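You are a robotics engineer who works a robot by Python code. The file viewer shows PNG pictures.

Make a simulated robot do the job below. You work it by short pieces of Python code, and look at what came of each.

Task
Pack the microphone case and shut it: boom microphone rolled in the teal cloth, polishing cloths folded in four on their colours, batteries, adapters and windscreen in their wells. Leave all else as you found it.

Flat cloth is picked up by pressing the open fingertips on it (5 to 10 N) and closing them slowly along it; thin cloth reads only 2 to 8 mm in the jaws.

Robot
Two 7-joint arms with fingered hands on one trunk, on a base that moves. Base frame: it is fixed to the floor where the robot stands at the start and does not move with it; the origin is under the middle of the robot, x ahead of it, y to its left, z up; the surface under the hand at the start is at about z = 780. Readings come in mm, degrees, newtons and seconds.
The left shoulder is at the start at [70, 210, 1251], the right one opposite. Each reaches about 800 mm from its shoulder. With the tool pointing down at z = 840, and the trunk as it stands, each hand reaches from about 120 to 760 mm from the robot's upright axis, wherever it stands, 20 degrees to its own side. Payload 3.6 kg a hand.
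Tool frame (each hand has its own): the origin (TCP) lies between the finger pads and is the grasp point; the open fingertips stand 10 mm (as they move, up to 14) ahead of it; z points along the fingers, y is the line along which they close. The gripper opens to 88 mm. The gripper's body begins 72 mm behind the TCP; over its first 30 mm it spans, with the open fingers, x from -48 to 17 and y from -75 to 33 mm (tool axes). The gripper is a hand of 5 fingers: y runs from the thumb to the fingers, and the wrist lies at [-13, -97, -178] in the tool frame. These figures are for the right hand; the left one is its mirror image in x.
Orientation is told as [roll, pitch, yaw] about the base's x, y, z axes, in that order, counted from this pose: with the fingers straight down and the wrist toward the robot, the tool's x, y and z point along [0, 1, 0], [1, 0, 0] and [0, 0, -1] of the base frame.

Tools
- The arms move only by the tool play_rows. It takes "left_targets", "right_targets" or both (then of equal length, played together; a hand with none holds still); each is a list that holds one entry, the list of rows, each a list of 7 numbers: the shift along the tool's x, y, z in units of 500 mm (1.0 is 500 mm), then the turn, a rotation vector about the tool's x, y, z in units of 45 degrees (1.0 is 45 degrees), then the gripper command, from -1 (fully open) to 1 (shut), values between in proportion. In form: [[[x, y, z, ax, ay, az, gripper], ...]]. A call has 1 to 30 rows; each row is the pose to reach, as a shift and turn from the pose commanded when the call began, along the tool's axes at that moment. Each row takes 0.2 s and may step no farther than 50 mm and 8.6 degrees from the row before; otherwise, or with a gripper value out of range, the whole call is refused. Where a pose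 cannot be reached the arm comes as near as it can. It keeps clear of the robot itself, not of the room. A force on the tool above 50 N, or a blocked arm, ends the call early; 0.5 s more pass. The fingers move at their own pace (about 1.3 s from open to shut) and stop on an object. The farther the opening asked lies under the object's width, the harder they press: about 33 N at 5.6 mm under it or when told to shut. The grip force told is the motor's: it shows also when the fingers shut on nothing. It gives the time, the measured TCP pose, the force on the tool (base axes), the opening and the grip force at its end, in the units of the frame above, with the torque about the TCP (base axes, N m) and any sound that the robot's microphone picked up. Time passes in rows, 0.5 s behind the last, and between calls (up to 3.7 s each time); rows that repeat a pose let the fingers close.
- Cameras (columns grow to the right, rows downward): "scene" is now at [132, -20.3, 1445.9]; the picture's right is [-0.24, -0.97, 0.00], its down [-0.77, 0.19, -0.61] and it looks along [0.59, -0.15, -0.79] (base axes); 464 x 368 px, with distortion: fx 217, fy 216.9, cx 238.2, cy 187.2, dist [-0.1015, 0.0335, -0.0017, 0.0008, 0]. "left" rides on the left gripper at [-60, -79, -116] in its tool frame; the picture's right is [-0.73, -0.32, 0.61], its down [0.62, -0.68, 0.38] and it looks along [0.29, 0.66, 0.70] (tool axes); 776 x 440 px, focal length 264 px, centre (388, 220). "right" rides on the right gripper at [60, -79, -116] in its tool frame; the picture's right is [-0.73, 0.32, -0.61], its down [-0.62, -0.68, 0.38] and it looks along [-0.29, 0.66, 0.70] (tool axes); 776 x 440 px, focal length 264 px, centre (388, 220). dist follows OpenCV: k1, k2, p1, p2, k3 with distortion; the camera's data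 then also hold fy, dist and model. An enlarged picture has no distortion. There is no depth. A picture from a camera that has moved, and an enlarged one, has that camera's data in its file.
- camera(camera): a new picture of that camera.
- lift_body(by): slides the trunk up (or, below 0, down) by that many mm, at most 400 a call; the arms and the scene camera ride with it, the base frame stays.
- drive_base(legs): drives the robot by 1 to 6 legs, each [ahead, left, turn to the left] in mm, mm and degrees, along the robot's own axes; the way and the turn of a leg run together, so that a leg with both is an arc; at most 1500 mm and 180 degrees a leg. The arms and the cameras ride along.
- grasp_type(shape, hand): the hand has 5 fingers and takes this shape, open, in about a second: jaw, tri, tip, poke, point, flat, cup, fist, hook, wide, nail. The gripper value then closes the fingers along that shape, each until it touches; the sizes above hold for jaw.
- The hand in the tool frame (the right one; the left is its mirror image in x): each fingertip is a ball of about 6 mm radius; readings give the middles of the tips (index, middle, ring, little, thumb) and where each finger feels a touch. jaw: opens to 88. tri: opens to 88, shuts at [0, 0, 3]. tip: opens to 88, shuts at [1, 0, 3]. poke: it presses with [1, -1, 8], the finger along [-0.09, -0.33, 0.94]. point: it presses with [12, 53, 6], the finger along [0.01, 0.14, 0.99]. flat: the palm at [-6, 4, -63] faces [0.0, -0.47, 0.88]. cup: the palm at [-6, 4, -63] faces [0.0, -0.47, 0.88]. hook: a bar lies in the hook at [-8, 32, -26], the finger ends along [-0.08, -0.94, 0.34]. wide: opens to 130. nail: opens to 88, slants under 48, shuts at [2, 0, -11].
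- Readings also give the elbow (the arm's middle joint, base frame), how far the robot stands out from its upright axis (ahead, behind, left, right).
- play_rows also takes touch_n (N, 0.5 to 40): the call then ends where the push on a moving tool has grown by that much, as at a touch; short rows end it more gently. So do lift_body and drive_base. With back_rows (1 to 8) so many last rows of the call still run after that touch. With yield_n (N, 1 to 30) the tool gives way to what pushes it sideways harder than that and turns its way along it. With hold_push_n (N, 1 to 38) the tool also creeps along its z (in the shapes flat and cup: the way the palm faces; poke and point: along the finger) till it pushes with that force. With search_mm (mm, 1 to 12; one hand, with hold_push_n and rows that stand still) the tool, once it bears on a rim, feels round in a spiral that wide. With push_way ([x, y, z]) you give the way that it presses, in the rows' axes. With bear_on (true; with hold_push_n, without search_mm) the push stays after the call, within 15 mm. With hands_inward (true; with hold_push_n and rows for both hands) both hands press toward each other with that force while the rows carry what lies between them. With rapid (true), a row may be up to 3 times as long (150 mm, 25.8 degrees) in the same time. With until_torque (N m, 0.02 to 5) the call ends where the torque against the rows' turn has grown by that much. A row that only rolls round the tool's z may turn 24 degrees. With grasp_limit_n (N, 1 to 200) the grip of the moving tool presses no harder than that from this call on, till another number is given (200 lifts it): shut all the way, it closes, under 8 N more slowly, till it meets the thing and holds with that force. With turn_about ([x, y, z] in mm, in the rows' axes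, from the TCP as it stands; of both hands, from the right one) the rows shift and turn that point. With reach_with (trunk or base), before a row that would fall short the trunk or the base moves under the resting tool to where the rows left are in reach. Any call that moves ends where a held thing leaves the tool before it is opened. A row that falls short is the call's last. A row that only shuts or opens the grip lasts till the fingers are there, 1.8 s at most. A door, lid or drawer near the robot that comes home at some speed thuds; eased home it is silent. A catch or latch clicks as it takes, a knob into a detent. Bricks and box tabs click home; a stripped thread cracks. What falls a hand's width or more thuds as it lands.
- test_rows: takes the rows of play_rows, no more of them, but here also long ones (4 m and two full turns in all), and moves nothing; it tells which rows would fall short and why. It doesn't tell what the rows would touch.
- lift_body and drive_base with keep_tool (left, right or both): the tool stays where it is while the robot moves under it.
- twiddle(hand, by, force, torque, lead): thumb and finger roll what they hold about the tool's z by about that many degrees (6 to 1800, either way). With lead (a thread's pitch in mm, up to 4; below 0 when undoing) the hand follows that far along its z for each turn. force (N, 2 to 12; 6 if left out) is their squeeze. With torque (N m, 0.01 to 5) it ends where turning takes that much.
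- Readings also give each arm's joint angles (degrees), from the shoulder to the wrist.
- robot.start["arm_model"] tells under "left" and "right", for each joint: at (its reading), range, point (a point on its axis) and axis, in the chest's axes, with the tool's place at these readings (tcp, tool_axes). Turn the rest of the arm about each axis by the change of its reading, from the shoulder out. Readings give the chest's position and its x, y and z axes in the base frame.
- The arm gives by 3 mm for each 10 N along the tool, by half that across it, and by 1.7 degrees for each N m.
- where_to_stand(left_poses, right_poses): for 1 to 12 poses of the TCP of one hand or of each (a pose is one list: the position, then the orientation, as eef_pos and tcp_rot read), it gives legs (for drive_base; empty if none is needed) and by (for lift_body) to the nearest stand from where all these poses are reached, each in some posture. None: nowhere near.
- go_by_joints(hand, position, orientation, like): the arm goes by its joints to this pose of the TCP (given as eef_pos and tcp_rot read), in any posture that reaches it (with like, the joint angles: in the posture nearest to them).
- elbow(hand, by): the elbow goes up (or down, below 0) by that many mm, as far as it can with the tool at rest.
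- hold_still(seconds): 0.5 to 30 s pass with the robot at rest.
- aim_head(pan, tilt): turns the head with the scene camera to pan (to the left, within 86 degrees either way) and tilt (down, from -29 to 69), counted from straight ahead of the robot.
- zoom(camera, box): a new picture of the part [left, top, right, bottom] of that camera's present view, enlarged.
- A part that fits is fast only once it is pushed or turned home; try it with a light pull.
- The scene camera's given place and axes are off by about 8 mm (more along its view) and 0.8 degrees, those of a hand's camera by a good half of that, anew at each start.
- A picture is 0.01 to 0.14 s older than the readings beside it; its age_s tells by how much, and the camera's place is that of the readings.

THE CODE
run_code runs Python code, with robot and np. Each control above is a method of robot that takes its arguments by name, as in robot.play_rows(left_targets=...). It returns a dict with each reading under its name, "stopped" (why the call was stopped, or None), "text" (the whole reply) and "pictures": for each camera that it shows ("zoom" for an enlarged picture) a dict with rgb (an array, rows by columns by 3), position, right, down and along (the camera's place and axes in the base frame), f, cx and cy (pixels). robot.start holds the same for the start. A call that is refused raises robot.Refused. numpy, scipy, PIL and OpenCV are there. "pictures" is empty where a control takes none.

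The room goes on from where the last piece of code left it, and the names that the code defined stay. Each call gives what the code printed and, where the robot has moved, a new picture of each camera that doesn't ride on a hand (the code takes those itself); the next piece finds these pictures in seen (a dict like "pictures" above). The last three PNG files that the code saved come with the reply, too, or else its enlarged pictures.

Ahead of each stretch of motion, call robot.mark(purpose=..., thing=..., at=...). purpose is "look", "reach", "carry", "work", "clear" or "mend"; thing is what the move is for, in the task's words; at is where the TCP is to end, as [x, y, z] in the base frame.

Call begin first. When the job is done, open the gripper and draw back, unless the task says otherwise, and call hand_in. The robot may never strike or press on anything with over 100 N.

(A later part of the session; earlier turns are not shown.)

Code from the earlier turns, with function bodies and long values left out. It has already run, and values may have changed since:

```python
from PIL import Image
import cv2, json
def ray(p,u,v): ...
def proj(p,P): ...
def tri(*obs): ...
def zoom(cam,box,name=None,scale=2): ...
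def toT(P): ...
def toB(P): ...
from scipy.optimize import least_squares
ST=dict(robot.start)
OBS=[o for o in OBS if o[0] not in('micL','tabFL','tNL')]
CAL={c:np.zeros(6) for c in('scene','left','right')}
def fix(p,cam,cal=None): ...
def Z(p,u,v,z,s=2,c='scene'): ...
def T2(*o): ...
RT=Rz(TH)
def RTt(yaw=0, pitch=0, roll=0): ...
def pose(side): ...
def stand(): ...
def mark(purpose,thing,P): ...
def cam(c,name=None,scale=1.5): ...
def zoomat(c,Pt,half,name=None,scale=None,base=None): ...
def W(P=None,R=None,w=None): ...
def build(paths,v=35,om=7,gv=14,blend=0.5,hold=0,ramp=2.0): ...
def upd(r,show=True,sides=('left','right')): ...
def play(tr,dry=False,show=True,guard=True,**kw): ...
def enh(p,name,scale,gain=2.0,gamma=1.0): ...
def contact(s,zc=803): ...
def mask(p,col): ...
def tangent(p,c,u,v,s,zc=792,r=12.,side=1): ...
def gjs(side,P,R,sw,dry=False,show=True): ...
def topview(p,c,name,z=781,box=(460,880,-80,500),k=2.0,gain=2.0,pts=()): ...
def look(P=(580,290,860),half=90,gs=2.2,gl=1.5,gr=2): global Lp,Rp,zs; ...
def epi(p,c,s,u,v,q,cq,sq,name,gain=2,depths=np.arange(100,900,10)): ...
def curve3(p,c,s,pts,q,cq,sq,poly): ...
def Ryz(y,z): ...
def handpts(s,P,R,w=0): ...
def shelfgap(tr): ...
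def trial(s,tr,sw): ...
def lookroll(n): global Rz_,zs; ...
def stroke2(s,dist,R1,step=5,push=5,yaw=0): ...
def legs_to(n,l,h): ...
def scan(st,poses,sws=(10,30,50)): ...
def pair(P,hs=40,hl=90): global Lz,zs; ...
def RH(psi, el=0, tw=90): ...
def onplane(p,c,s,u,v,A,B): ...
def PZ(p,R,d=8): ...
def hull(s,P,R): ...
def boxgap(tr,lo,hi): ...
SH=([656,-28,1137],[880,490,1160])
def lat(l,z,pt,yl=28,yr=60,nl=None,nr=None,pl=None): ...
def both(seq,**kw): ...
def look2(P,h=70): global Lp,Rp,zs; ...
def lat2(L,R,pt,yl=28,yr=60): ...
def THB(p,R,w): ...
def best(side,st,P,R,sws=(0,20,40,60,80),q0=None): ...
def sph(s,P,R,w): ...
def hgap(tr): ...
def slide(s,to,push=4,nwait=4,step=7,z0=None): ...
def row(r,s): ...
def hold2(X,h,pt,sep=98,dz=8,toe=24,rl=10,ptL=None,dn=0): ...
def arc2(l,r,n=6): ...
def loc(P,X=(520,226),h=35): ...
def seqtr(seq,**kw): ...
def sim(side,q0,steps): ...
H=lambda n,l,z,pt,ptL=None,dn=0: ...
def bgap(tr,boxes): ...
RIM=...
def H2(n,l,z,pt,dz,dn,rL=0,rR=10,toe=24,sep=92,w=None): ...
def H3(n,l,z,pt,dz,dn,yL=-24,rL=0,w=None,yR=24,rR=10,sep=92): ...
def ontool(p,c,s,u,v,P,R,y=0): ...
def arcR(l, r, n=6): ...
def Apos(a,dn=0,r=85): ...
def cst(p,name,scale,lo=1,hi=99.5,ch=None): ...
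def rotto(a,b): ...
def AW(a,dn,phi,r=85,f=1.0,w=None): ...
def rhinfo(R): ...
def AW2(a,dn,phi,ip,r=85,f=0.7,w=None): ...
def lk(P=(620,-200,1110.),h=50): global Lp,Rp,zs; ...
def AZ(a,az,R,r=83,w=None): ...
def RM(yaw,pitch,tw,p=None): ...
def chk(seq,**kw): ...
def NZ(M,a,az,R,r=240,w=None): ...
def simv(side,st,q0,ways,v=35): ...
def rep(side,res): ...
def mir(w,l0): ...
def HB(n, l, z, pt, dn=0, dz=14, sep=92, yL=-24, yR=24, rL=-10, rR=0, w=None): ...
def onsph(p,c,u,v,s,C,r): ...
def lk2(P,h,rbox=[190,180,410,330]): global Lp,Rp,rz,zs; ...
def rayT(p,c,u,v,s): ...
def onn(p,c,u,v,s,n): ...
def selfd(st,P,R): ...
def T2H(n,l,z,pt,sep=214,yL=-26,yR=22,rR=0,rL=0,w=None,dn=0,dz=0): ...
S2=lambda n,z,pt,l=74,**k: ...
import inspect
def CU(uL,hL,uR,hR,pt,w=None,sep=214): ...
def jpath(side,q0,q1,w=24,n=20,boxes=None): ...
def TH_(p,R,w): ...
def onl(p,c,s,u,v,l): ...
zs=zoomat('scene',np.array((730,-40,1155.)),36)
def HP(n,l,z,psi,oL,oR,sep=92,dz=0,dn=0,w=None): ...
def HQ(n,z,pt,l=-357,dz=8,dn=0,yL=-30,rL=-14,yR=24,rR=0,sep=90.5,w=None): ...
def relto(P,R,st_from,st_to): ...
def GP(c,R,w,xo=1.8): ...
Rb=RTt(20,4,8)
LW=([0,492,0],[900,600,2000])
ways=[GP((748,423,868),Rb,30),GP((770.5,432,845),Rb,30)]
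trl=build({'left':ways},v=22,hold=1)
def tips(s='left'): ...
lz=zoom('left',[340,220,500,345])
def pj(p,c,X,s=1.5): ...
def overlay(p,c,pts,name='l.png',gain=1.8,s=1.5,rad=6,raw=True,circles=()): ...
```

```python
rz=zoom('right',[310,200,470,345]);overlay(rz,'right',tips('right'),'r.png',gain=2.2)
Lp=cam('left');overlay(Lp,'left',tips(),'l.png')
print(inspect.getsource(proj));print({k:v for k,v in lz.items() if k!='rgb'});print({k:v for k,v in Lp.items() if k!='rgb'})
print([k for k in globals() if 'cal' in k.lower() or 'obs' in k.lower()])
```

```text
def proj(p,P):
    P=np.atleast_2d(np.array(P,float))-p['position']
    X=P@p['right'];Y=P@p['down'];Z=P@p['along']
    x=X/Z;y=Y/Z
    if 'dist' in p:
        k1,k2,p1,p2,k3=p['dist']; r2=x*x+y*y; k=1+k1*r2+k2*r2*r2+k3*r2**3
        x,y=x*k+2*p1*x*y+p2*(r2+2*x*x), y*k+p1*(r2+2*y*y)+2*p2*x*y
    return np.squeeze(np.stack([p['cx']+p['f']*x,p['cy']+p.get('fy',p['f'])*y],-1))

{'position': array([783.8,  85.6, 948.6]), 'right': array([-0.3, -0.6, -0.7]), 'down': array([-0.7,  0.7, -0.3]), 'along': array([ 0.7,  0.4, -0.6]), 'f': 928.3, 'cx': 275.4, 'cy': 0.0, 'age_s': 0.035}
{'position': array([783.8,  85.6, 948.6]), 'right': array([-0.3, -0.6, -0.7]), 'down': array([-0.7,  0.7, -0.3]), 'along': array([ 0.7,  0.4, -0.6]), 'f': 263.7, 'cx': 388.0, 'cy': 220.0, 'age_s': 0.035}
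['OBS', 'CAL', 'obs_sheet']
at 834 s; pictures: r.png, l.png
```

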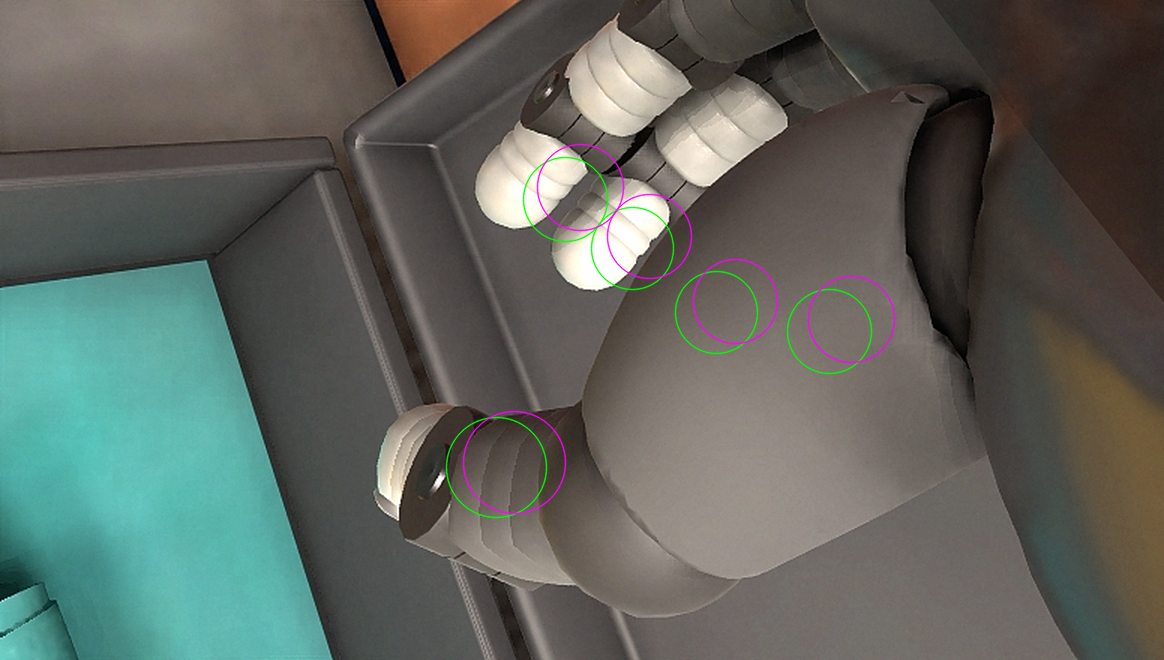

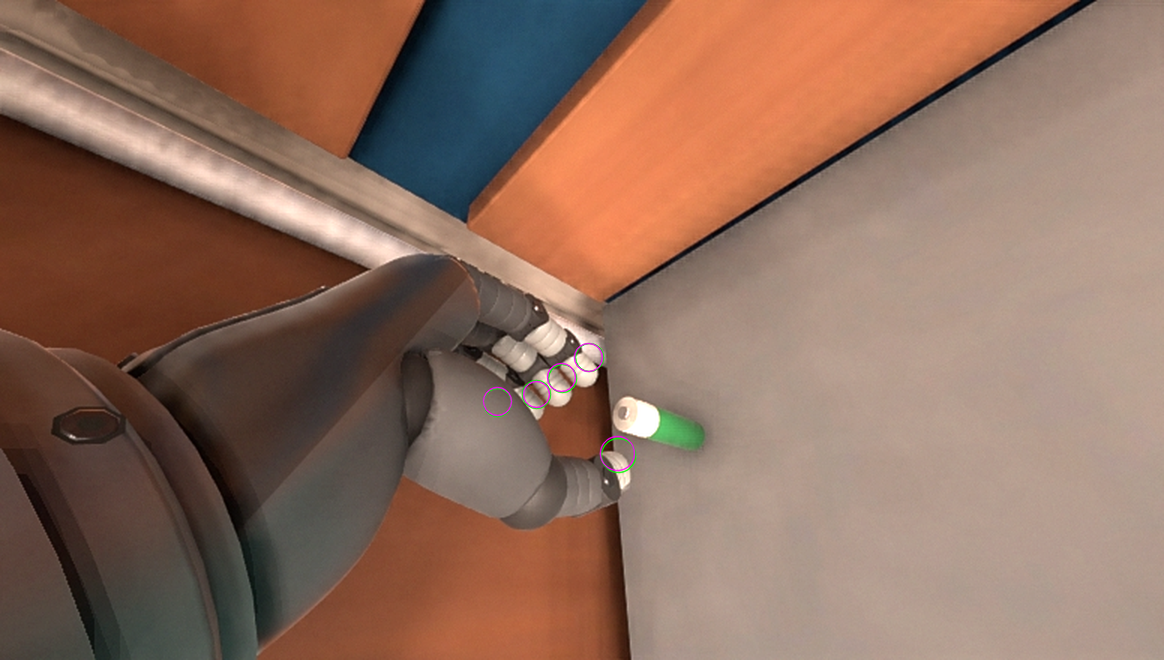

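```python
z2=zoomat('scene',tips('right')[[0,4]].mean(0),24);overlay(z2,'scene',tips('right'),'s.png',gain=2.6,s=2)
print(ST['right_fingertips'])
print(type(OBS),len(OBS));print(OBS[:2] if isinstance(OBS,list) else list(OBS)[:10])
print(robot.start['text'][:2500])
```

```text
[[4.3, 19.8, 3.4], [-8.4, 20.8, 3.3], [-23.6, 19.4, 0.4], [-35.8, 21.6, -9.9], [-1.3, -19.5, 2.0]]
<class 'list'> 87
[('bat1', 'left', {'position': array([ 358.3,  126.6, 1017.1]), 'right': array([-0.3, -0.7, -0.6]), 'down': array([-0.7,  0.6, -0.4]), 'along': array([ 0.7,  0.3, -0.7]), 'f': 1054.9, 'cx': 380.0, 'cy': 720.0, 'age_s': 0.047}, 213.33333333333334, 158.0, 1.5), ('tFL', 'left', {'position': array([ 358.3,  126.6, 1017.1]), 'right': array([-0.3, -0.7, -0.6]), 'down': array([-0.7,  0.6, -0.4]), 'along': array([ 0.7,  0.3, -0.7]), 'f': 1054.9, 'cx': 380.0, 'cy': 720.0, 'age_s': 0.047}, 287.3333333333333, 257.3333333333333, 1.5)]
time_s: 0.0
left_eef_pos: [435.2, 186.4, 900.1]
left_tcp_rot: [0.1, 0.2, 0.0]
left_wrist_force: [0.3, -0.2, -0.4]
left_torque: [0.0, -0.01, -0.03]
left_gripper_width: 87.8
left_finger_force: 0.2
left_shape: jaw
left_fingertips: [[-5.6, 49.1, 1.4], [8.6, 49.5, 2.7], [23.1, 50.9, -0.3], [36.1, 48.3, -15.9], [0.9, -49.4, 1.4]]
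left_joint angles: [10.4, 42.4, -33.7, 127.5, 14.8, -80.8, 48.2]
left_elbow: [138.3, 405.8, 1022.6]
right_eef_pos: [501.8, -311.1, 1030.9]
right_tcp_rot: [0.0, 0.1, 0.1]
right_wrist_force: [1.1, 0.2, 1.3]
right_torque: [-0.02, 0.0, 0.02]
right_gripper_width: 87.7
right_finger_force: 0.0
right_shape: jaw
right_fingertips: [[5.7, 48.8, 1.9], [-8.7, 50.7, 2.7], [-23.2, 50.6, 0.2], [-35.8, 47.8, -16.2], [0.0, -49.9, 0.7]]
right_joint angles: [-35.7, 130.8, 9.1, 118.8, 54.2, -27.3, 83.1]
right_elbow: [211.0, -441.4, 1398.7]
trunk travel left (down, up): [-786.0, 154.0]
robot x, y, heading: [0.5, -1.0, -0.1]
stands out: [566.0, 267.0, 480.0, 518.0]
chest position: [2.3, -1.5, 1251.1]
chest axes: [[1.0, 0.0, -0.0021], [0.0, 1.0, 0.0003], [0.0021, -0.0003, 1.0]]
head pan, tilt: [-14.1, 52.2]
at 834 s; pictures: s.png
```

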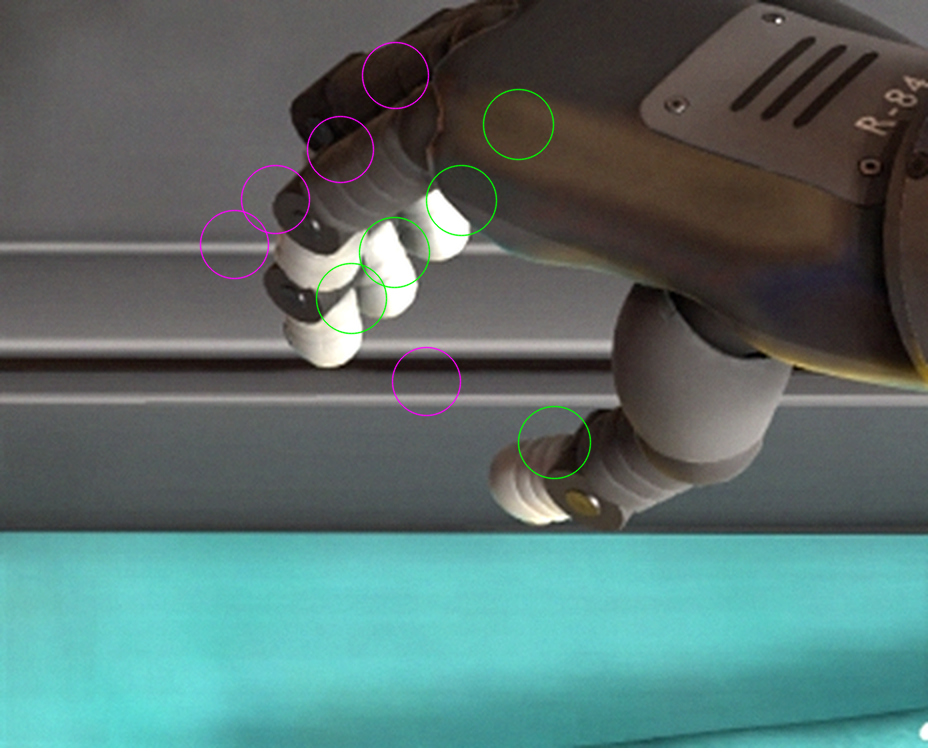

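```python
from collections import Counter
print(Counter((o[0]) for o in OBS));print(Counter((o[1],tuple(np.round(o[2]['position']).tolist()),tuple(np.round(o[2]['along'],1).tolist())) for o in OBS))
names=sorted(set(o[0] for o in OBS));P0={}
for nme in names:
    oo=[o for o in OBS if o[0]==nme]
    if len(oo)>1:
        X,e=tri(*[(fix(o[2],o[1]),o[3],o[4]) for o in oo]);P0[nme]=X;print(nme,toT(X).round(1),e)
print(set(o[5] for o in OBS))
```

```text
Counter({'tFR': 11, 'xlr': 8, 'tNR': 6, 'bat2': 6, 'bat3': 6, 'brass': 6, 'bat4': 5, 'fBL': 5, 'bat1': 4, 'tFL': 4, 'wWind': 4, 'wXlr': 3, 'wBrass': 3, 'w1': 3, 'w2': 3, 'w3': 3, 'w4': 3, 'fBR': 2, 'tNL': 2})
Counter({('scene', (132.0, -20.0, 1446.0), (0.6, -0.1, -0.8)): 20, ('scene', (130.0, -20.0, 1496.0), (0.6, -0.1, -0.8)): 20, ('scene', (358.0, -71.0, 1496.0), (0.6, -0.2, -0.8)): 17, ('right', (422.0, -254.0, 1146.0), (0.7, -0.3, -0.7)): 9, ('right', (282.0, -122.0, 1072.0), (0.9, -0.2, -0.4)): 8, ('right', (499.0, -186.0, 1072.0), (0.8, -0.3, -0.4)): 4, ('left', (299.0, 74.0, 1006.0), (0.8, 0.3, -0.5)): 4, ('left', (358.0, 127.0, 1017.0), (0.7, 0.3, -0.7)): 3, ('left', (535.0, 6.0, 1004.0), (0.9, 0.2, -0.5)): 2})
bat1 [771.8 433.7 827.9] [0.1, 0.2, 0.1, 0.2]
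bat2 [706.7  17.7 828. ] [0.2, 0.5, 0.3, 0.2, 0.2, 0.5]
bat3 [650.1 -13.6 828. ] [0.3, 0.4, 0.3, 0.2, 0.3, 0.2]
bat4 [565.6  -4.5 828.7] [0.4, 0.4, 0.5, 0.1, 0.5]
brass [522.2  47.2 830.3] [0.2, 0.2, 0.5, 0.1, 0.4, 0.5]
fBL [ 781.6 -432.6  810.8] [0.3, 1.1, 0.2, 0.7, 1.4]
fBR [ 783.5 -513.9  810.1] [0.3, 0.3]
tFL [750.3 432.4 780.1] [0.4, 0.7, 0.6, 0.7]
tFR [748.8 152.7 776.7] [1.1, 0.9, 1.0, 0.6, 0.3, 0.3, 0.6, 0.7, 1.9, 0.5, 2.0]
tNL [485.  436.7 783. ] [0.0, 0.0]
tNR [484.  158.9 779.8] [1.3, 0.6, 0.3, 0.8, 0.5, 0.1]
w1 [ 572.7 -458.   808.5] [0.1, 0.0, 0.1]
w2 [ 572.  -493.   810.3] [0.3, 0.0, 0.2]
w3 [ 527.5 -457.9  809.2] [0.3, 0.2, 0.2]
w4 [ 526.8 -492.9  810.6] [0.2, 0.1, 0.2]
wBrass [ 627.  -474.8  810.2] [0.1, 0.1, 0.1]
wWind [ 743.  -473.4  811.4] [0.3, 0.8, 0.3, 0.7]
wXlr [ 682.7 -475.6  808.9] [0.1, 0.3, 0.2]
xlr [654.4  90.2 835.5] [0.4, 0.2, 0.7, 0.5, 0.2, 0.4, 0.1, 1.3]
{0.8, 1.2, 1.5, 2.5, 1.0}
at 834 s; pictures: none, as the robot has not moved
```

```python
CAL0={k:v.copy() for k,v in CAL.items()}
def nomtips(s):
    P,R=pose(s);t=np.array(ST[s+'_fingertips']);m=-1 if s=='left' else 1
    t[:,0]=np.array([5,-9,-23,-36,0])*m;t[[0,1],1]=t[[0,1],1].mean();t[4,1]=(t[4,1]-t[0,1]-0.5)/2;t[:,2]=[3,3,0.3,-10,2.8]
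    return toB(np.array([P+R@x for x in t]))
tl,trr_=nomtips('left'),nomtips('right')
TIP=[('left',lz,1.5,tl[0],418,150),('left',lz,1.5,tl[1],328,219),('left',lz,1.5,tl[4],524,491),
     ('right',rz,1.5,trr_[0],518,187),('right',rz,1.5,trr_[1],594,249),('right',rz,1.5,trr_[4],427,455),
     ('scene',z2,2,trr_[0],327,332),('scene',z2,2,trr_[1],383,285),('scene',z2,2,trr_[2],437,228),('scene',z2,2,trr_[4],525,480)]
OB2=list(OBS)+[('b1n','left',lz,556/1.5,292/1.5,1),('b1n','scene',zs,448/2,330/2,1)]
P0['b1n']=toB([770.7,431,830.5]);nm=sorted(P0)
def rres(p,c,cal,X,u,v):
    q=fix(p,c,cal);uv=proj(q,X);d=np.linalg.norm(X-q['position']);return (uv-[u,v])/q['f']*d
def resid(x):
    cal={c:x[6*i:6*i+6] for i,c in enumerate(('scene','left','right'))};pts={k:x[18+3*i:21+3*i] for i,k in enumerate(nm)};r=[]
    for o in OB2: r+=list(rres(o[2],o[1],cal,pts[o[0]],o[3],o[4])/(0.7*o[5]**.5))
    for c,p,s,X,u,v in TIP: r+=list(rres(p,c,cal,X,u/s,v/s)/(0.4 if c!='scene' else 0.7))
    for k in('tFL','tFR','tNL','tNR'): r.append((pts[k][2]-781.2)/2.5)
    r.append((pts['b1n'][2]-830.6)/0.8)
    r+=list(cal['scene']/[.8,.8,.8,8,8,16])+list(cal['left']/[.5,.5,.5,4.5,4.5,7])+list(cal['right']/[.5,.5,.5,4.5,4.5,7])
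    return np.array(r)
x0=np.r_[CAL['scene'],CAL['left'],CAL['right'],np.concatenate([P0[k] for k in nm])]
so=least_squares(resid,x0,loss='soft_l1');print((resid(x0)**2).sum().round(),(so.fun**2).sum().round(),len(so.fun))
cal2={c:so.x[6*i:6*i+6] for i,c in enumerate(('scene','left','right'))};print({k:v.round(2).tolist() for k,v in cal2.items()})
for i,k in enumerate(nm): print(k,toT(so.x[18+3*i:21+3*i]).round(1),(toT(so.x[18+3*i:21+3*i])-toT(P0[k])).round(1))
print([rres(p,c,cal2,X,u/s,v/s).round(1).tolist() for c,p,s,X,u,v in TIP])
```

```text
2026.0 163.0 221
{'scene': [0.55, -0.76, 0.16, -0.02, -5.88, 23.55], 'left': [0.12, -0.34, 0.02, 2.36, -6.02, 1.79], 'right': [0.24, -0.06, -0.49, 8.32, -0.36, -1.32]}
b1n [776.6 428.6 830.5] [ 5.9 -2.4 -0. ]
bat1 [776.5 428.4 830.4] [ 4.7 -5.3  2.5]
bat2 [711.   13.1 830.1] [ 4.3 -4.5  2.1]
bat3 [654.4 -18.1 830.1] [ 4.3 -4.5  2.2]
bat4 [570.4  -8.9 830.4] [ 4.8 -4.3  1.8]
brass [527.   42.8 832.2] [ 4.8 -4.4  2. ]
fBL [ 785.5 -437.1  812.5] [ 3.9 -4.5  1.6]
fBR [ 789.  -519.5  810.4] [ 5.5 -5.6  0.3]
tFL [755.3 427.3 782.3] [ 5.  -5.1  2.2]
tFR [753.1 148.  779. ] [ 4.3 -4.7  2.3]
tNL [492.5 434.5 781.3] [ 7.5 -2.3 -1.8]
tNR [489.4 155.  781. ] [ 5.4 -3.9  1.2]
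w1 [ 576.3 -461.4  810.9] [ 3.5 -3.3  2.4]
w2 [ 575.4 -496.3  812.6] [ 3.5 -3.3  2.3]
w3 [ 531.1 -461.1  811.8] [ 3.5 -3.2  2.5]
w4 [ 530.3 -496.   813.1] [ 3.5 -3.1  2.5]
wBrass [ 630.4 -478.1  812.6] [ 3.4 -3.4  2.4]
wWind [ 746.6 -477.1  813.6] [ 3.6 -3.7  2.2]
wXlr [ 685.9 -479.   811.5] [ 3.2 -3.4  2.6]
xlr [658.5  85.6 837.8] [ 4.1 -4.5  2.3]
[[-0.0, -0.2], [0.6, -0.2], [-0.3, 2.0], [0.2, 0.1], [-0.2, -0.1], [0.0, 1.4], [-0.5, -1.3], [-1.2, -1.2], [-0.1, 0.1], [0.4, -0.2]]
at 834 s; pictures: none, as the robot has not moved
```

```python
for k in CAL: CAL[k]=cal2[k].copy()
sh=np.array([4,-4,0]);RIM=[(np.array(a)+sh,np.array(b)+sh+[0,0,1]) for a,b in RIM]
c=Z(lz,556,292,830.5,1.5,'left');print(c.round(1),Z(lz,803,371,780.2,1.5,'left').round(1))
ways=[GP((c[0],c[1],842),Rb,30),GP((c[0],c[1],822),Rb,28)]
trl=build({'left':ways},v=9,hold=1,blend=0.2)
mark('reach','battery',ways[-1][0])
play(trl);print(tips().round(1))
lz=zoom('left',[340,220,500,345]);overlay(lz,'left',tips()[[0,1,4]],raw=False,circles=[((c[0],c[1],829),7,(255,0,0)),((c[0],c[1],780.2),7,(255,0,0))])
```

```text
[776.4 428.  830.5] [776.6 428.2 780.2]
 t=836.0 L P [777.7 425.7 824.9] ypr [19.9  3.9  7.8] w 27.8 gf 0.1 F [-0.4  0.2 -0.5] elb [ 390.  348. 1049.] sw 19 q [17, 16, -1, 68, -6, -48, 22]
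[[798.1 428.6 821.1]
 [793.2 441.8 824.4]
 [788.2 453.2 829. ]
 [786.  465.6 841.5]
 [757.6 418.4 820.7]]
at 836 s; pictures: scene, l.png
```

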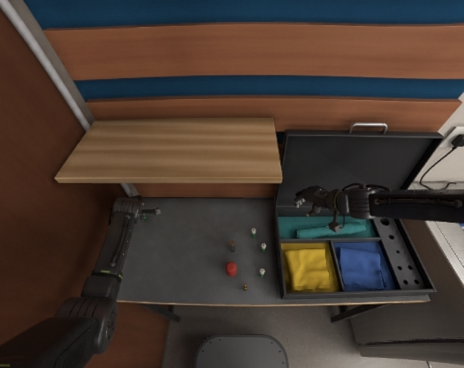

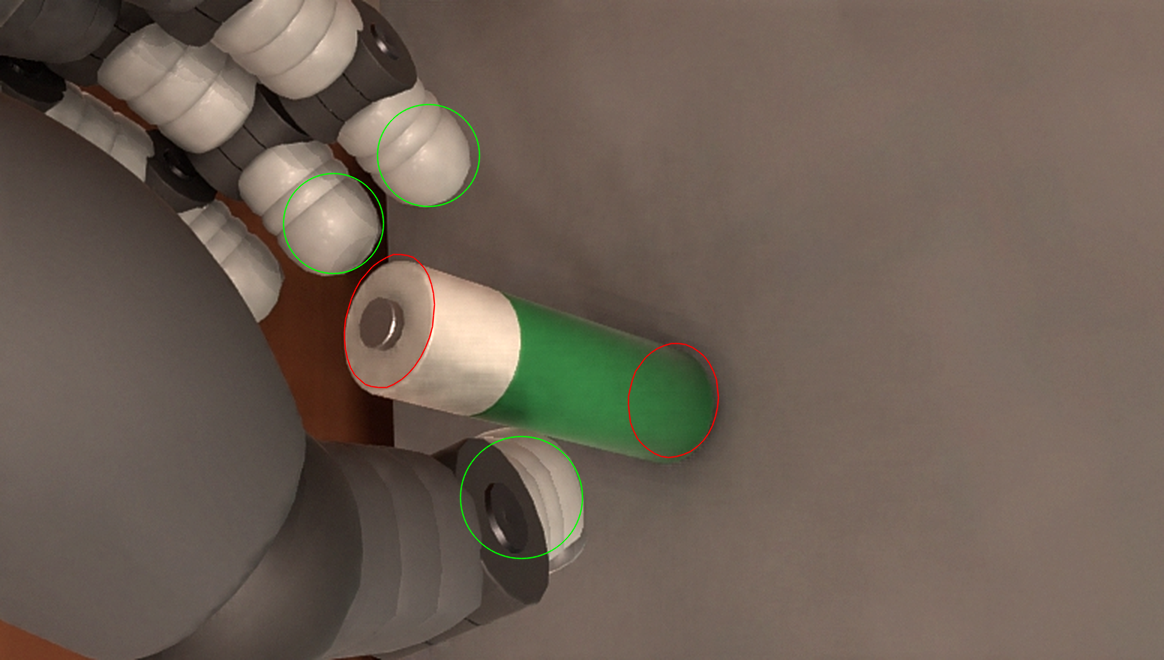

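```python
g=GP((c[0],c[1],822),Rb,0)
mark('work','battery',g[0])
tr={'left':[(g[0],Rb,w) for w in (22,17,13,10,6,0,0)]}
play(tr,grasp_limit_n=12);print(ST['left_fingertips'])
lz=zoom('left',[340,220,500,345]);overlay(lz,'left',tips()[[0,1,4]],raw=False,circles=[((c[0],c[1],829),7,(255,0,0)),((c[0],c[1],780.2),7,(255,0,0))])
```

```text
extra {'left_mean force': [0.01, -0.26, 0.13], 'right_mean force': [-0.11, -0.09, -0.09]}
 t=838.5 L P [777.3 426.6 824.7] ypr [20.2  4.   8.2] w 12.5 gf 10.1 F [-0.4  0.4  0.9] elb [ 388.  342. 1047.] sw 19 q [16, 15, -1, 68, -7, -48, 22]
   touch left [[-1.1, 6.4, 2.2], [8.1, 9.9, 2.5], None, None, [2.4, -3.2, 2.3]]
[[-4.1, 8.5, 2.5], [10.5, 13.2, 3.1], [23.3, 8.2, -0.3], [35.7, 9.6, -9.4], [-1.2, -6.2, 0.8]]
at 839 s; pictures: scene, l.png
```

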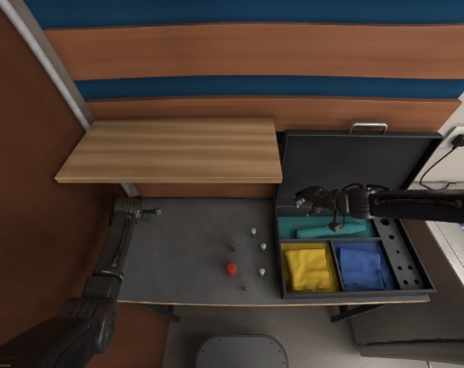

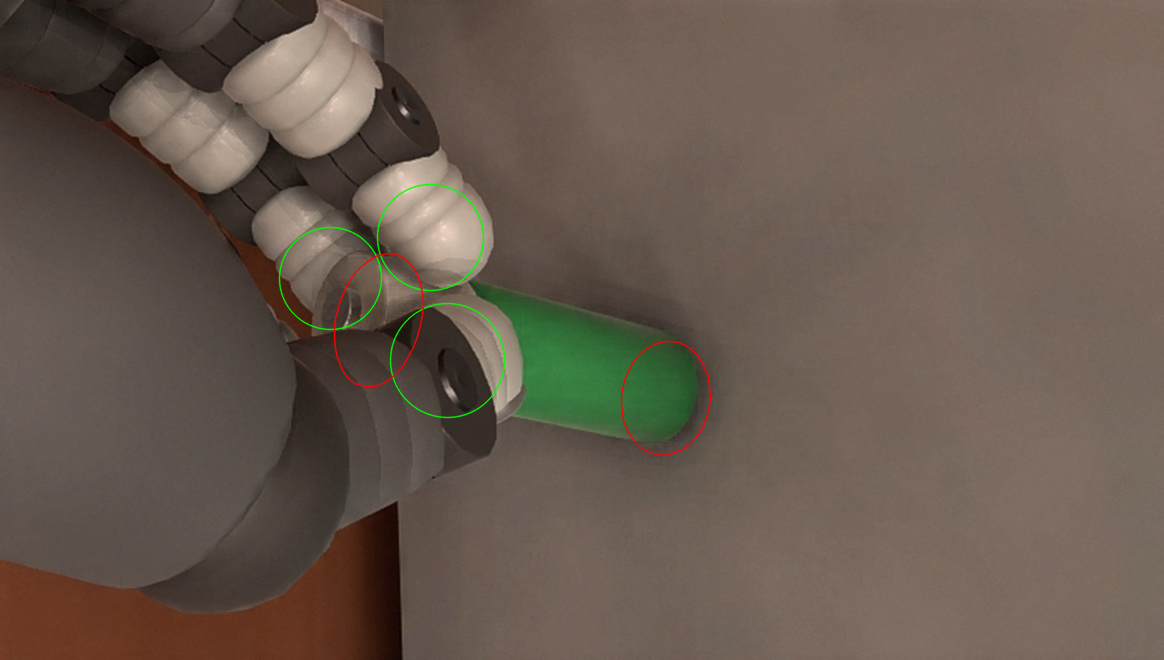

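```python
P,R=pose('left');PG=P.copy()
ways=[W(P+[0,0,22],Rb,0),W(P+[-45,-25,70],Rb,0),W((655,372,945),RTt(16,4,8),0)]
trl=build({'left':ways},v=16,hold=1);chk(trl);print(bgap(trl,[LW,SH]))
mark('carry','battery',ways[-1][0])
lz0=lz
play(trl)
lz=zoom('left',[340,220,500,345]);enh(lz,'l.png',1.5,1.8)
zs=zoomat('scene',pose('left')[0]-[0,0,20],24);enh(zs,'s.png',2,2.4)
```

```text
n 15 hgap (383, 7, (15, 5))
  left err 0.0 elb [ 274.  357. 1031.   22.] q [ -7.  17.   2. 120.  -3. -77.  19.] qmin [ -7.  15.  -1.  69.  -7. -77.  19.] qmax [ 16.  17.   2. 120.  -3. -50.  22.]
{'left': (16.6, 0.0, 0.0, 7.0)}
 t=841.7 L P [655.1 371.  944.6] ypr [16.   4.3  8. ] w 6.9 gf 12.5 F [ 0.   0.5 -0.1] elb [ 271.  359. 1031.] sw 22 q [-7, 18, 1, 120, -3, -76, 20]
   touch left [None, [8.3, 9.0, 3.0], None, None, [0.9, -2.9, 1.6]]
at 842 s; pictures: scene, l.png, s.png
```

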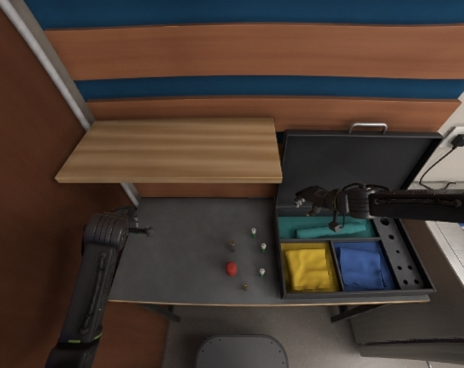

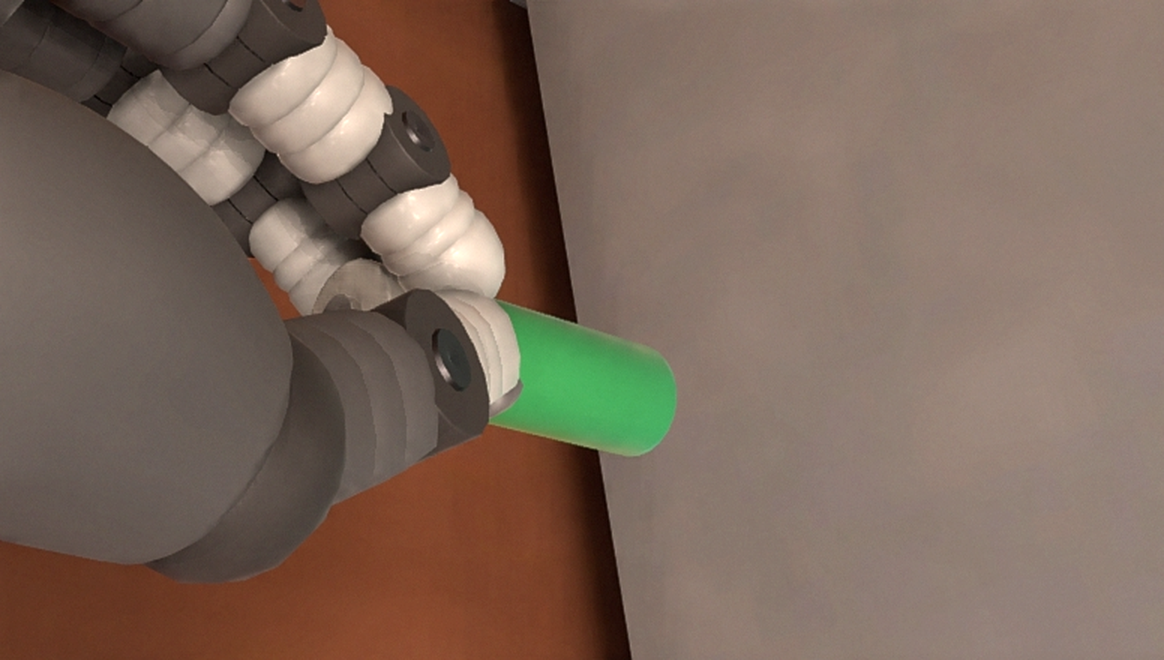

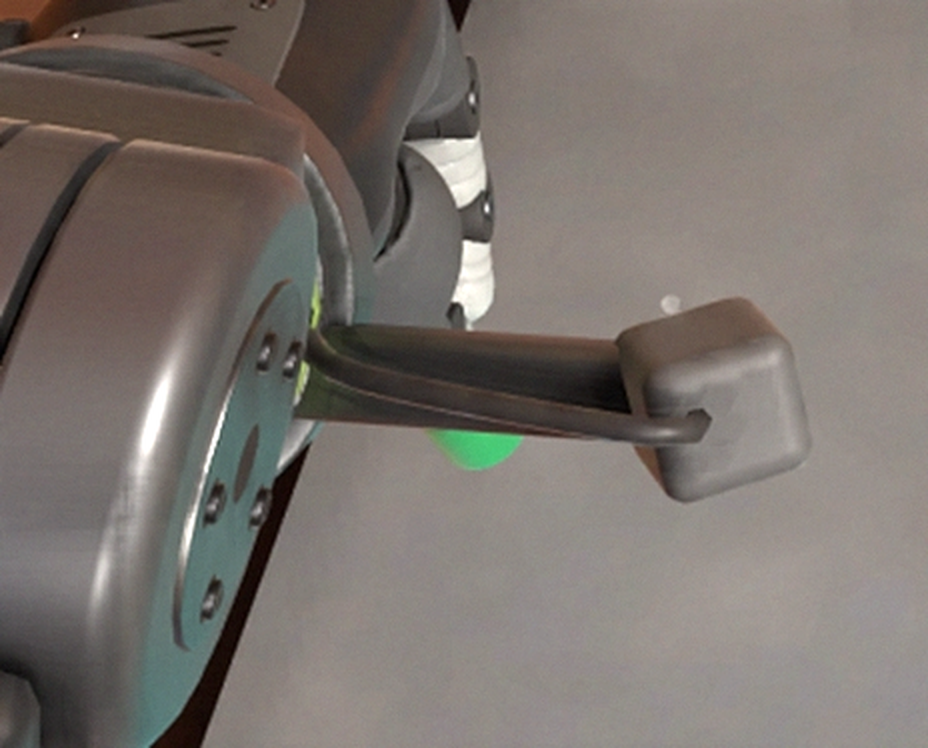

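```python
leg=legs_to(108,-349,-15);print(leg)
mark('carry','battery',(621,-158,945))
upd(robot.drive_base(legs=[leg]),False);print(stand())
upd(robot.aim_head(pan=15,tilt=52))
lz=zoom('left',[340,220,500,345]);enh(lz,'l.png',1.5,1.8)
zs=zoomat('scene',np.array((640,-478,811.)),45);enh(zs,'s.png',2,2.2)
Rp=cam('right');enh(Rp,'r.png',1.5,2)
```

```text
[-48.021662639300224, -413.50376079696537, -15.099999999999998]
(np.float64(111.99316517814455), np.float64(-338.35521416609026), -14.900000000000002, 1325.1)
 t=845.7 L P [ 621.9 -156.1  944.8] ypr [0.9 4.  7.9] w 5.2 gf 12.3 F [ 0.2 -0.   0. ] elb [ 248.  -66. 1031.] sw 22 q [-7, 18, 2, 120, -3, -77, 20]
 t=845.7 R P [ 562.9 -667.   930.3] ypr [27.6 10.2  0.1] w 27.3 gf 0.0 F [ 0.4  0.7 -0.2] elb [ 257. -837. 1282.] sw 117 q [82, 52, -125, 96, 16, -6, 67]
   touch left [None, [10.3, 10.4, 3.3], None, None, [2.1, -2.2, 2.1]]
at 846 s; pictures: scene, l.png, s.png, r.png
```

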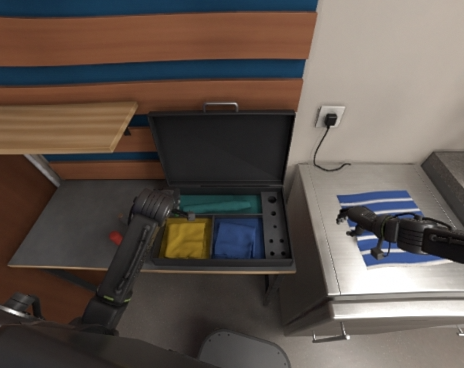

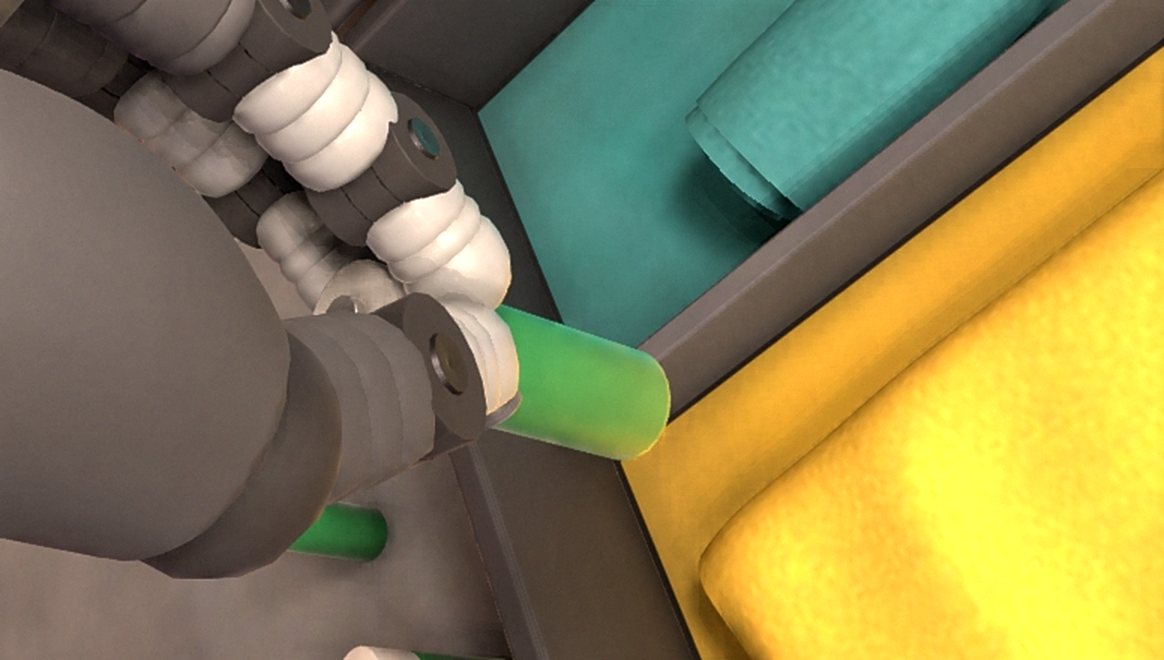

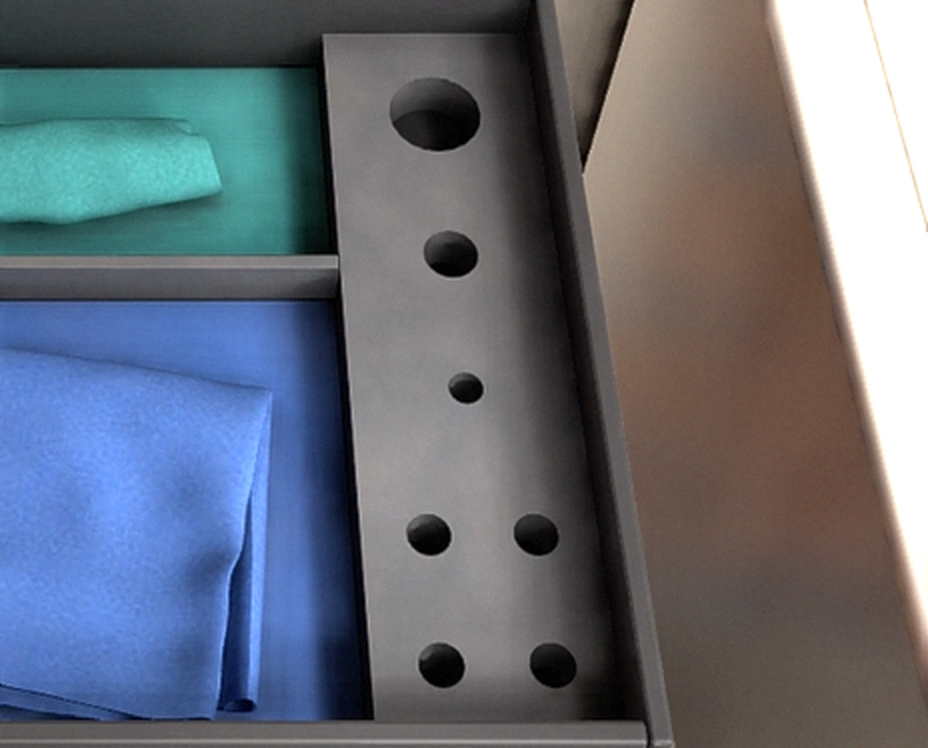

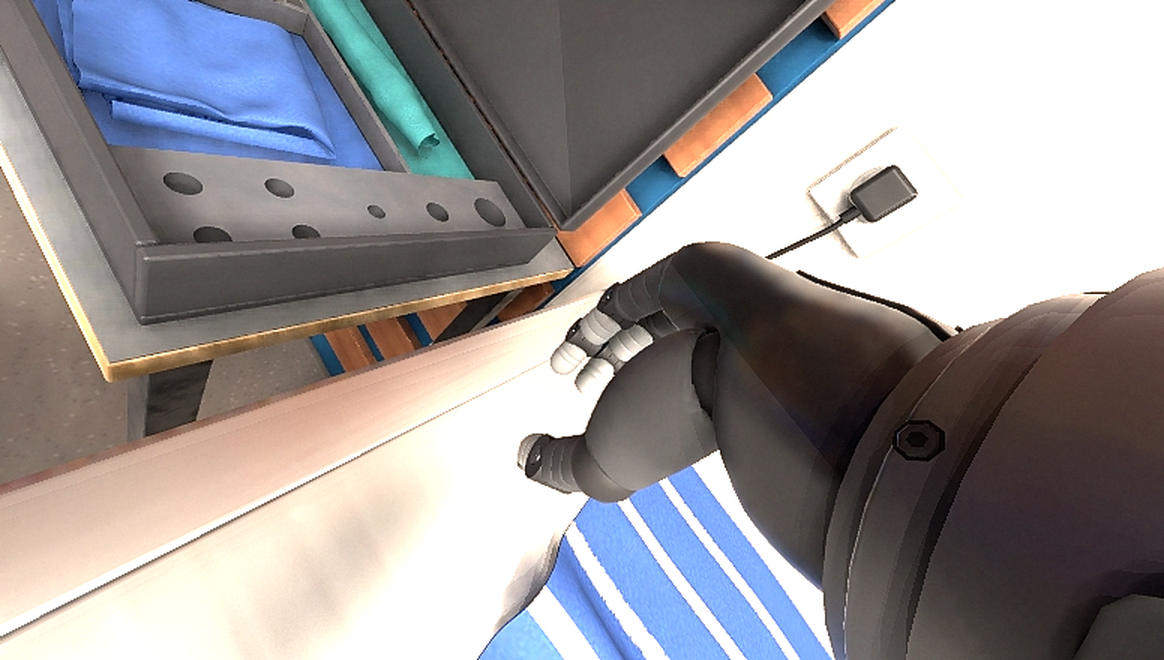

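```python
rz=zoom('right',[90,90,350,190]);enh(rz,'r.png',1.5,2.4)
def blob(p,u,v,s,r=None):
    g=p['rgb'].astype(float).mean(2);u,v=u/s,v/s;r=int(r/s)
    x0,y0=max(0,int(u-r)),max(0,int(v-r));a=cv2.GaussianBlur(g[y0:int(v+r),x0:int(u+r)],(0,0),0.7)
    cx,cy=u-x0,v-y0;pts=[]
    from scipy.ndimage import map_coordinates
    for th in np.linspace(0,2*np.pi,48,endpoint=False):
        t=np.arange(r*0.3,r*0.95,0.25);vals=map_coordinates(a,[cy-0.5+t*np.sin(th),cx-0.5+t*np.cos(th)],order=1,mode='nearest');d=np.gradient(vals);k=np.argmax(d)
        pts.append((x0+cx+t[k]*np.cos(th),y0+cy+t[k]*np.sin(th)))
    return np.array(pts)
def circfit(p,c,pts,z):
    Q=np.array([Z(p,u,v,z,1,c)[:2] for u,v in pts]);x0=np.r_[Q.mean(0),8]
    so=least_squares(lambda x:np.linalg.norm(Q-x[:2],axis=1)-x[2],x0,loss='soft_l1',f_scale=0.2);return so.x,np.median(abs(so.fun))
WS=dict(wind=(435,114,62),xlr=(451,254,42),brass=(465,388,28),FL=(429,534,36),FR=(536,534,36),NL=(441,665,36),NR=(553,665,36))
for k,(u,v,r) in WS.items():
    pts=blob(zs,u,v,2,r);print(k,[circfit(zs,'scene',pts,z)[0].round(1).tolist() for z in (808,812)],circfit(zs,'scene',pts,810)[1].round(2))
```

```text
wind [[751.6, -479.3, 17.4], [748.8, -478.6, 17.3]] 0.11
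xlr [[688.2, -479.4, 10.0], [685.8, -478.8, 9.9]] 0.1
brass [[632.8, -479.6, 6.0], [630.7, -478.9, 6.0]] 0.17
FL [[577.5, -461.5, 7.4], [575.6, -460.9, 7.4]] 0.09
FR [[577.5, -497.7, 7.5], [575.6, -496.9, 7.4]] 0.08
NL [[532.0, -461.6, 7.4], [530.5, -461.0, 7.4]] 0.09
NR [[532.0, -497.8, 7.5], [530.5, -497.0, 7.4]] 0.07
at 846 s; pictures: r.png
```

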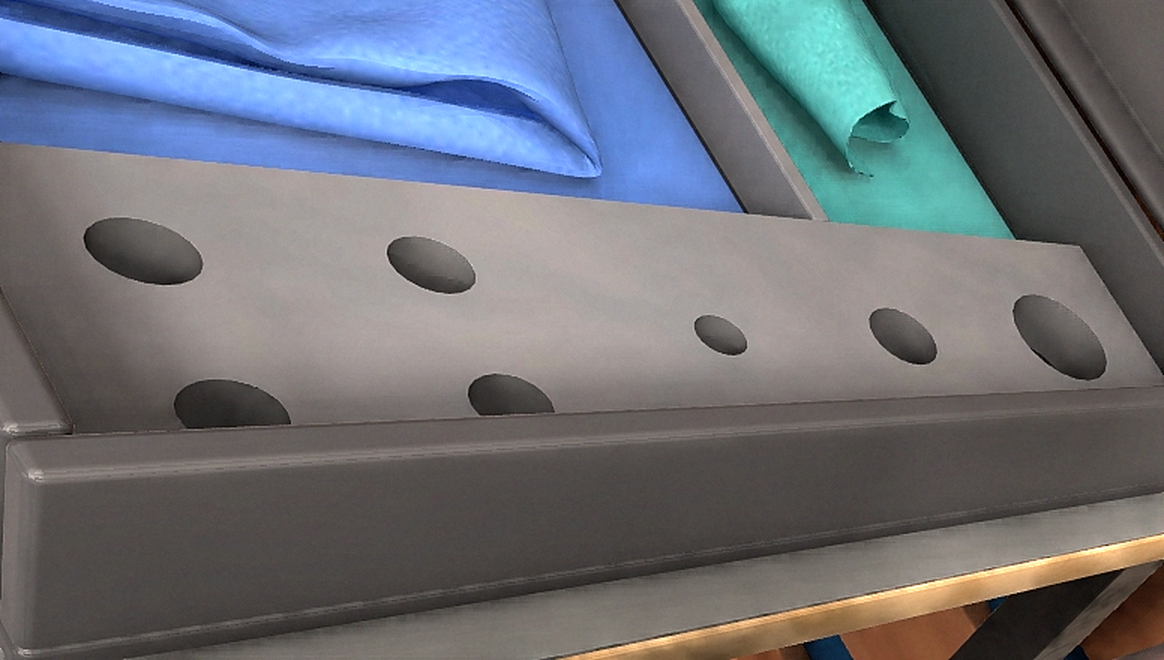

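```python
WELL={}
for k,a in dict(wind=(1059,337),xlr=(903,336),brass=(720,335),FL=(431,265),NL=(143,251)).items():
    X,e=T2((zs,'scene',2,*WS[k][:2]),(rz,'right',1.5,*a));print(k,X.round(1),e)
def green(p):
    a=p['rgb'].astype(float);return (a[...,1]-np.maximum(a[...,0],a[...,2]))/(a.sum(2)+20)
def cylres(p,c,pts,B,a,r,s=1.5):
    # distance of each outline ray from the axis, minus r
    q=fix(p,c);o=[]
    for u,v in pts:
        O,d=ray(q,u/s,v/s);O=toT(O);d=RT.T@d;nrm=np.cross(d,a);o.append(abs((O-B)@nrm)/np.linalg.norm(nrm)-r)
    return np.array(o)
def rimres(p,c,pts,B,a,r,s=1.5):
    q=fix(p,c);o=[]
    for u,v in pts:
        O,d=ray(q,u/s,v/s);O=toT(O);d=RT.T@d;X=O+d*((B-O)@a)/(d@a);o.append(np.linalg.norm(X-B)-r)
    return np.array(o)
lz=zoom('left',[405,268,470,318]);enh(lz,'l.png',1.5,1.8)
print(tips().round(1),ST['left_fingertips'])
```

```text
wind [ 748.1 -478.6  813.4] [0.3, 0.3]
xlr [ 685.4 -478.8  813.6] [0.5, 0.5]
brass [ 630.7 -478.5  813.1] [0.5, 0.5]
FL [ 575.6 -460.8  813.5] [0.3, 0.3]
NL [ 530.5 -460.6  813.4] [0.4, 0.4]
[[ 625.5 -160.7  942.8]
 [ 634.7 -145.2  943.9]
 [ 625.6 -133.6  949.1]
 [ 626.3 -123.3  959.6]
 [ 615.8 -155.9  942.8]] [[-5.0, 3.4, 1.6], [10.3, 12.9, 3.3], [22.7, 4.4, -0.9], [34.4, 6.0, -9.8], [0.0, -6.2, 1.6]]
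at 846 s; pictures: l.png
```

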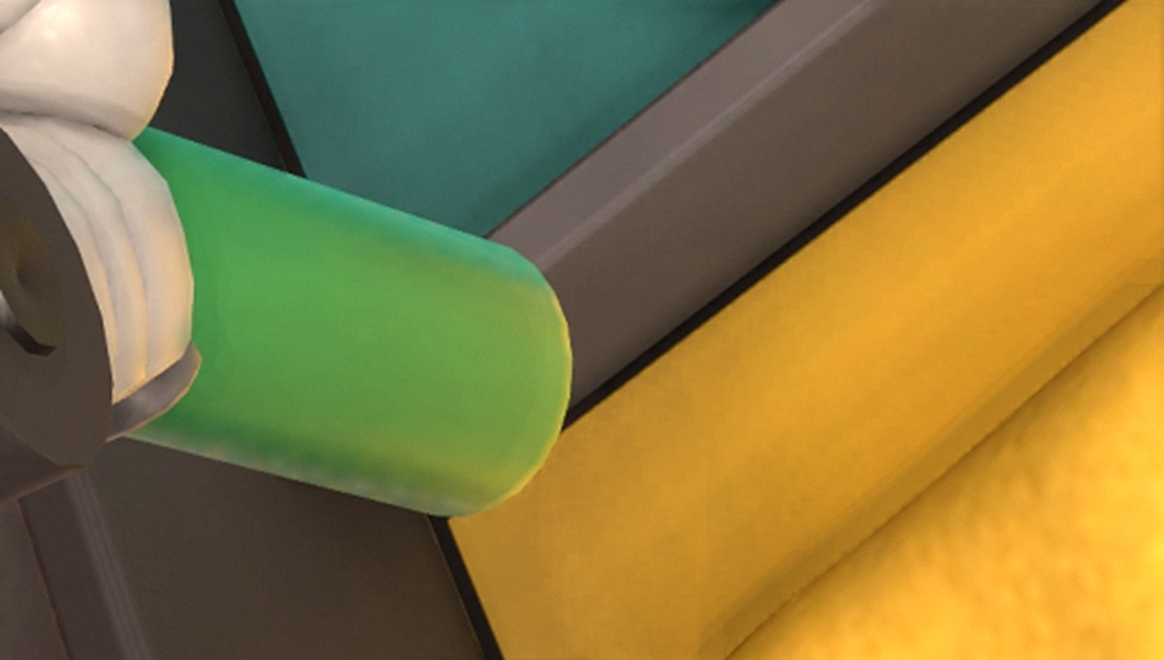

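```python
WELL=dict(wind=(748.1,-478.5),xlr=(685.3,-478.7),brass=(630.4,-478.7),FL=(575.3,-460.8),FR=(575.3,-496.8),NL=(530.3,-460.8),NR=(530.3,-496.8));ZB=813.2
def at_bottom(Bt,R,X,w=0): return W(np.array(X,float)-R@Bt,R,w)
Bt=np.array([3.5,6,45.]);R1=RTt(-28,4,8)
ways=[at_bottom(Bt,RTt(-18,4,8),(592,-370,875)),at_bottom(Bt,R1,(*WELL['FL'],830))]
trl=build({'left':ways},v=28,hold=1);chk(trl);print(bgap(trl,RIM))
mark('carry','battery',ways[-1][0])
play(trl)
def views(X,hl=34,hr=26,gl=2.0,gr=2.6):
    global lz,rz
    lz=zoomat('left',np.array(X,float),hl*1.3);enh(lz,'l.png',1.5,gl)
    rz=zoomat('right',np.array(X,float),hr*2.6);enh(rz,'r.png',1.5,gr)
views((*WELL['FL'],835),45,34)
```

```text
n 15 hgap (128, 13, (15, 15))
  left err 0.0 elb [ 270. -196. 1021.   -0.] q [  4.  -3. -34.  95. -22. -65.  22.] qmin [ -7.  -3. -34.  95. -22. -77.  20.] qmax [  4.  17.   0. 120.  -4. -65.  22.]
{'left': (46.8, 13.0, 2.0, 0.0)}
 t=848.9 L P [ 562.9 -464.6  873.5] ypr [-28.2   3.9   8. ] w 5.2 gf 11.8 F [-0.2  0.   0.1] elb [ 285. -189. 1022.] sw 5 q [6, 0, -38, 95, -20, -66, 26]
   touch left [None, [8.1, 9.7, 2.8], None, None, [2.0, -2.3, 2.1]]
at 849 s; pictures: scene, l.png, r.png
```

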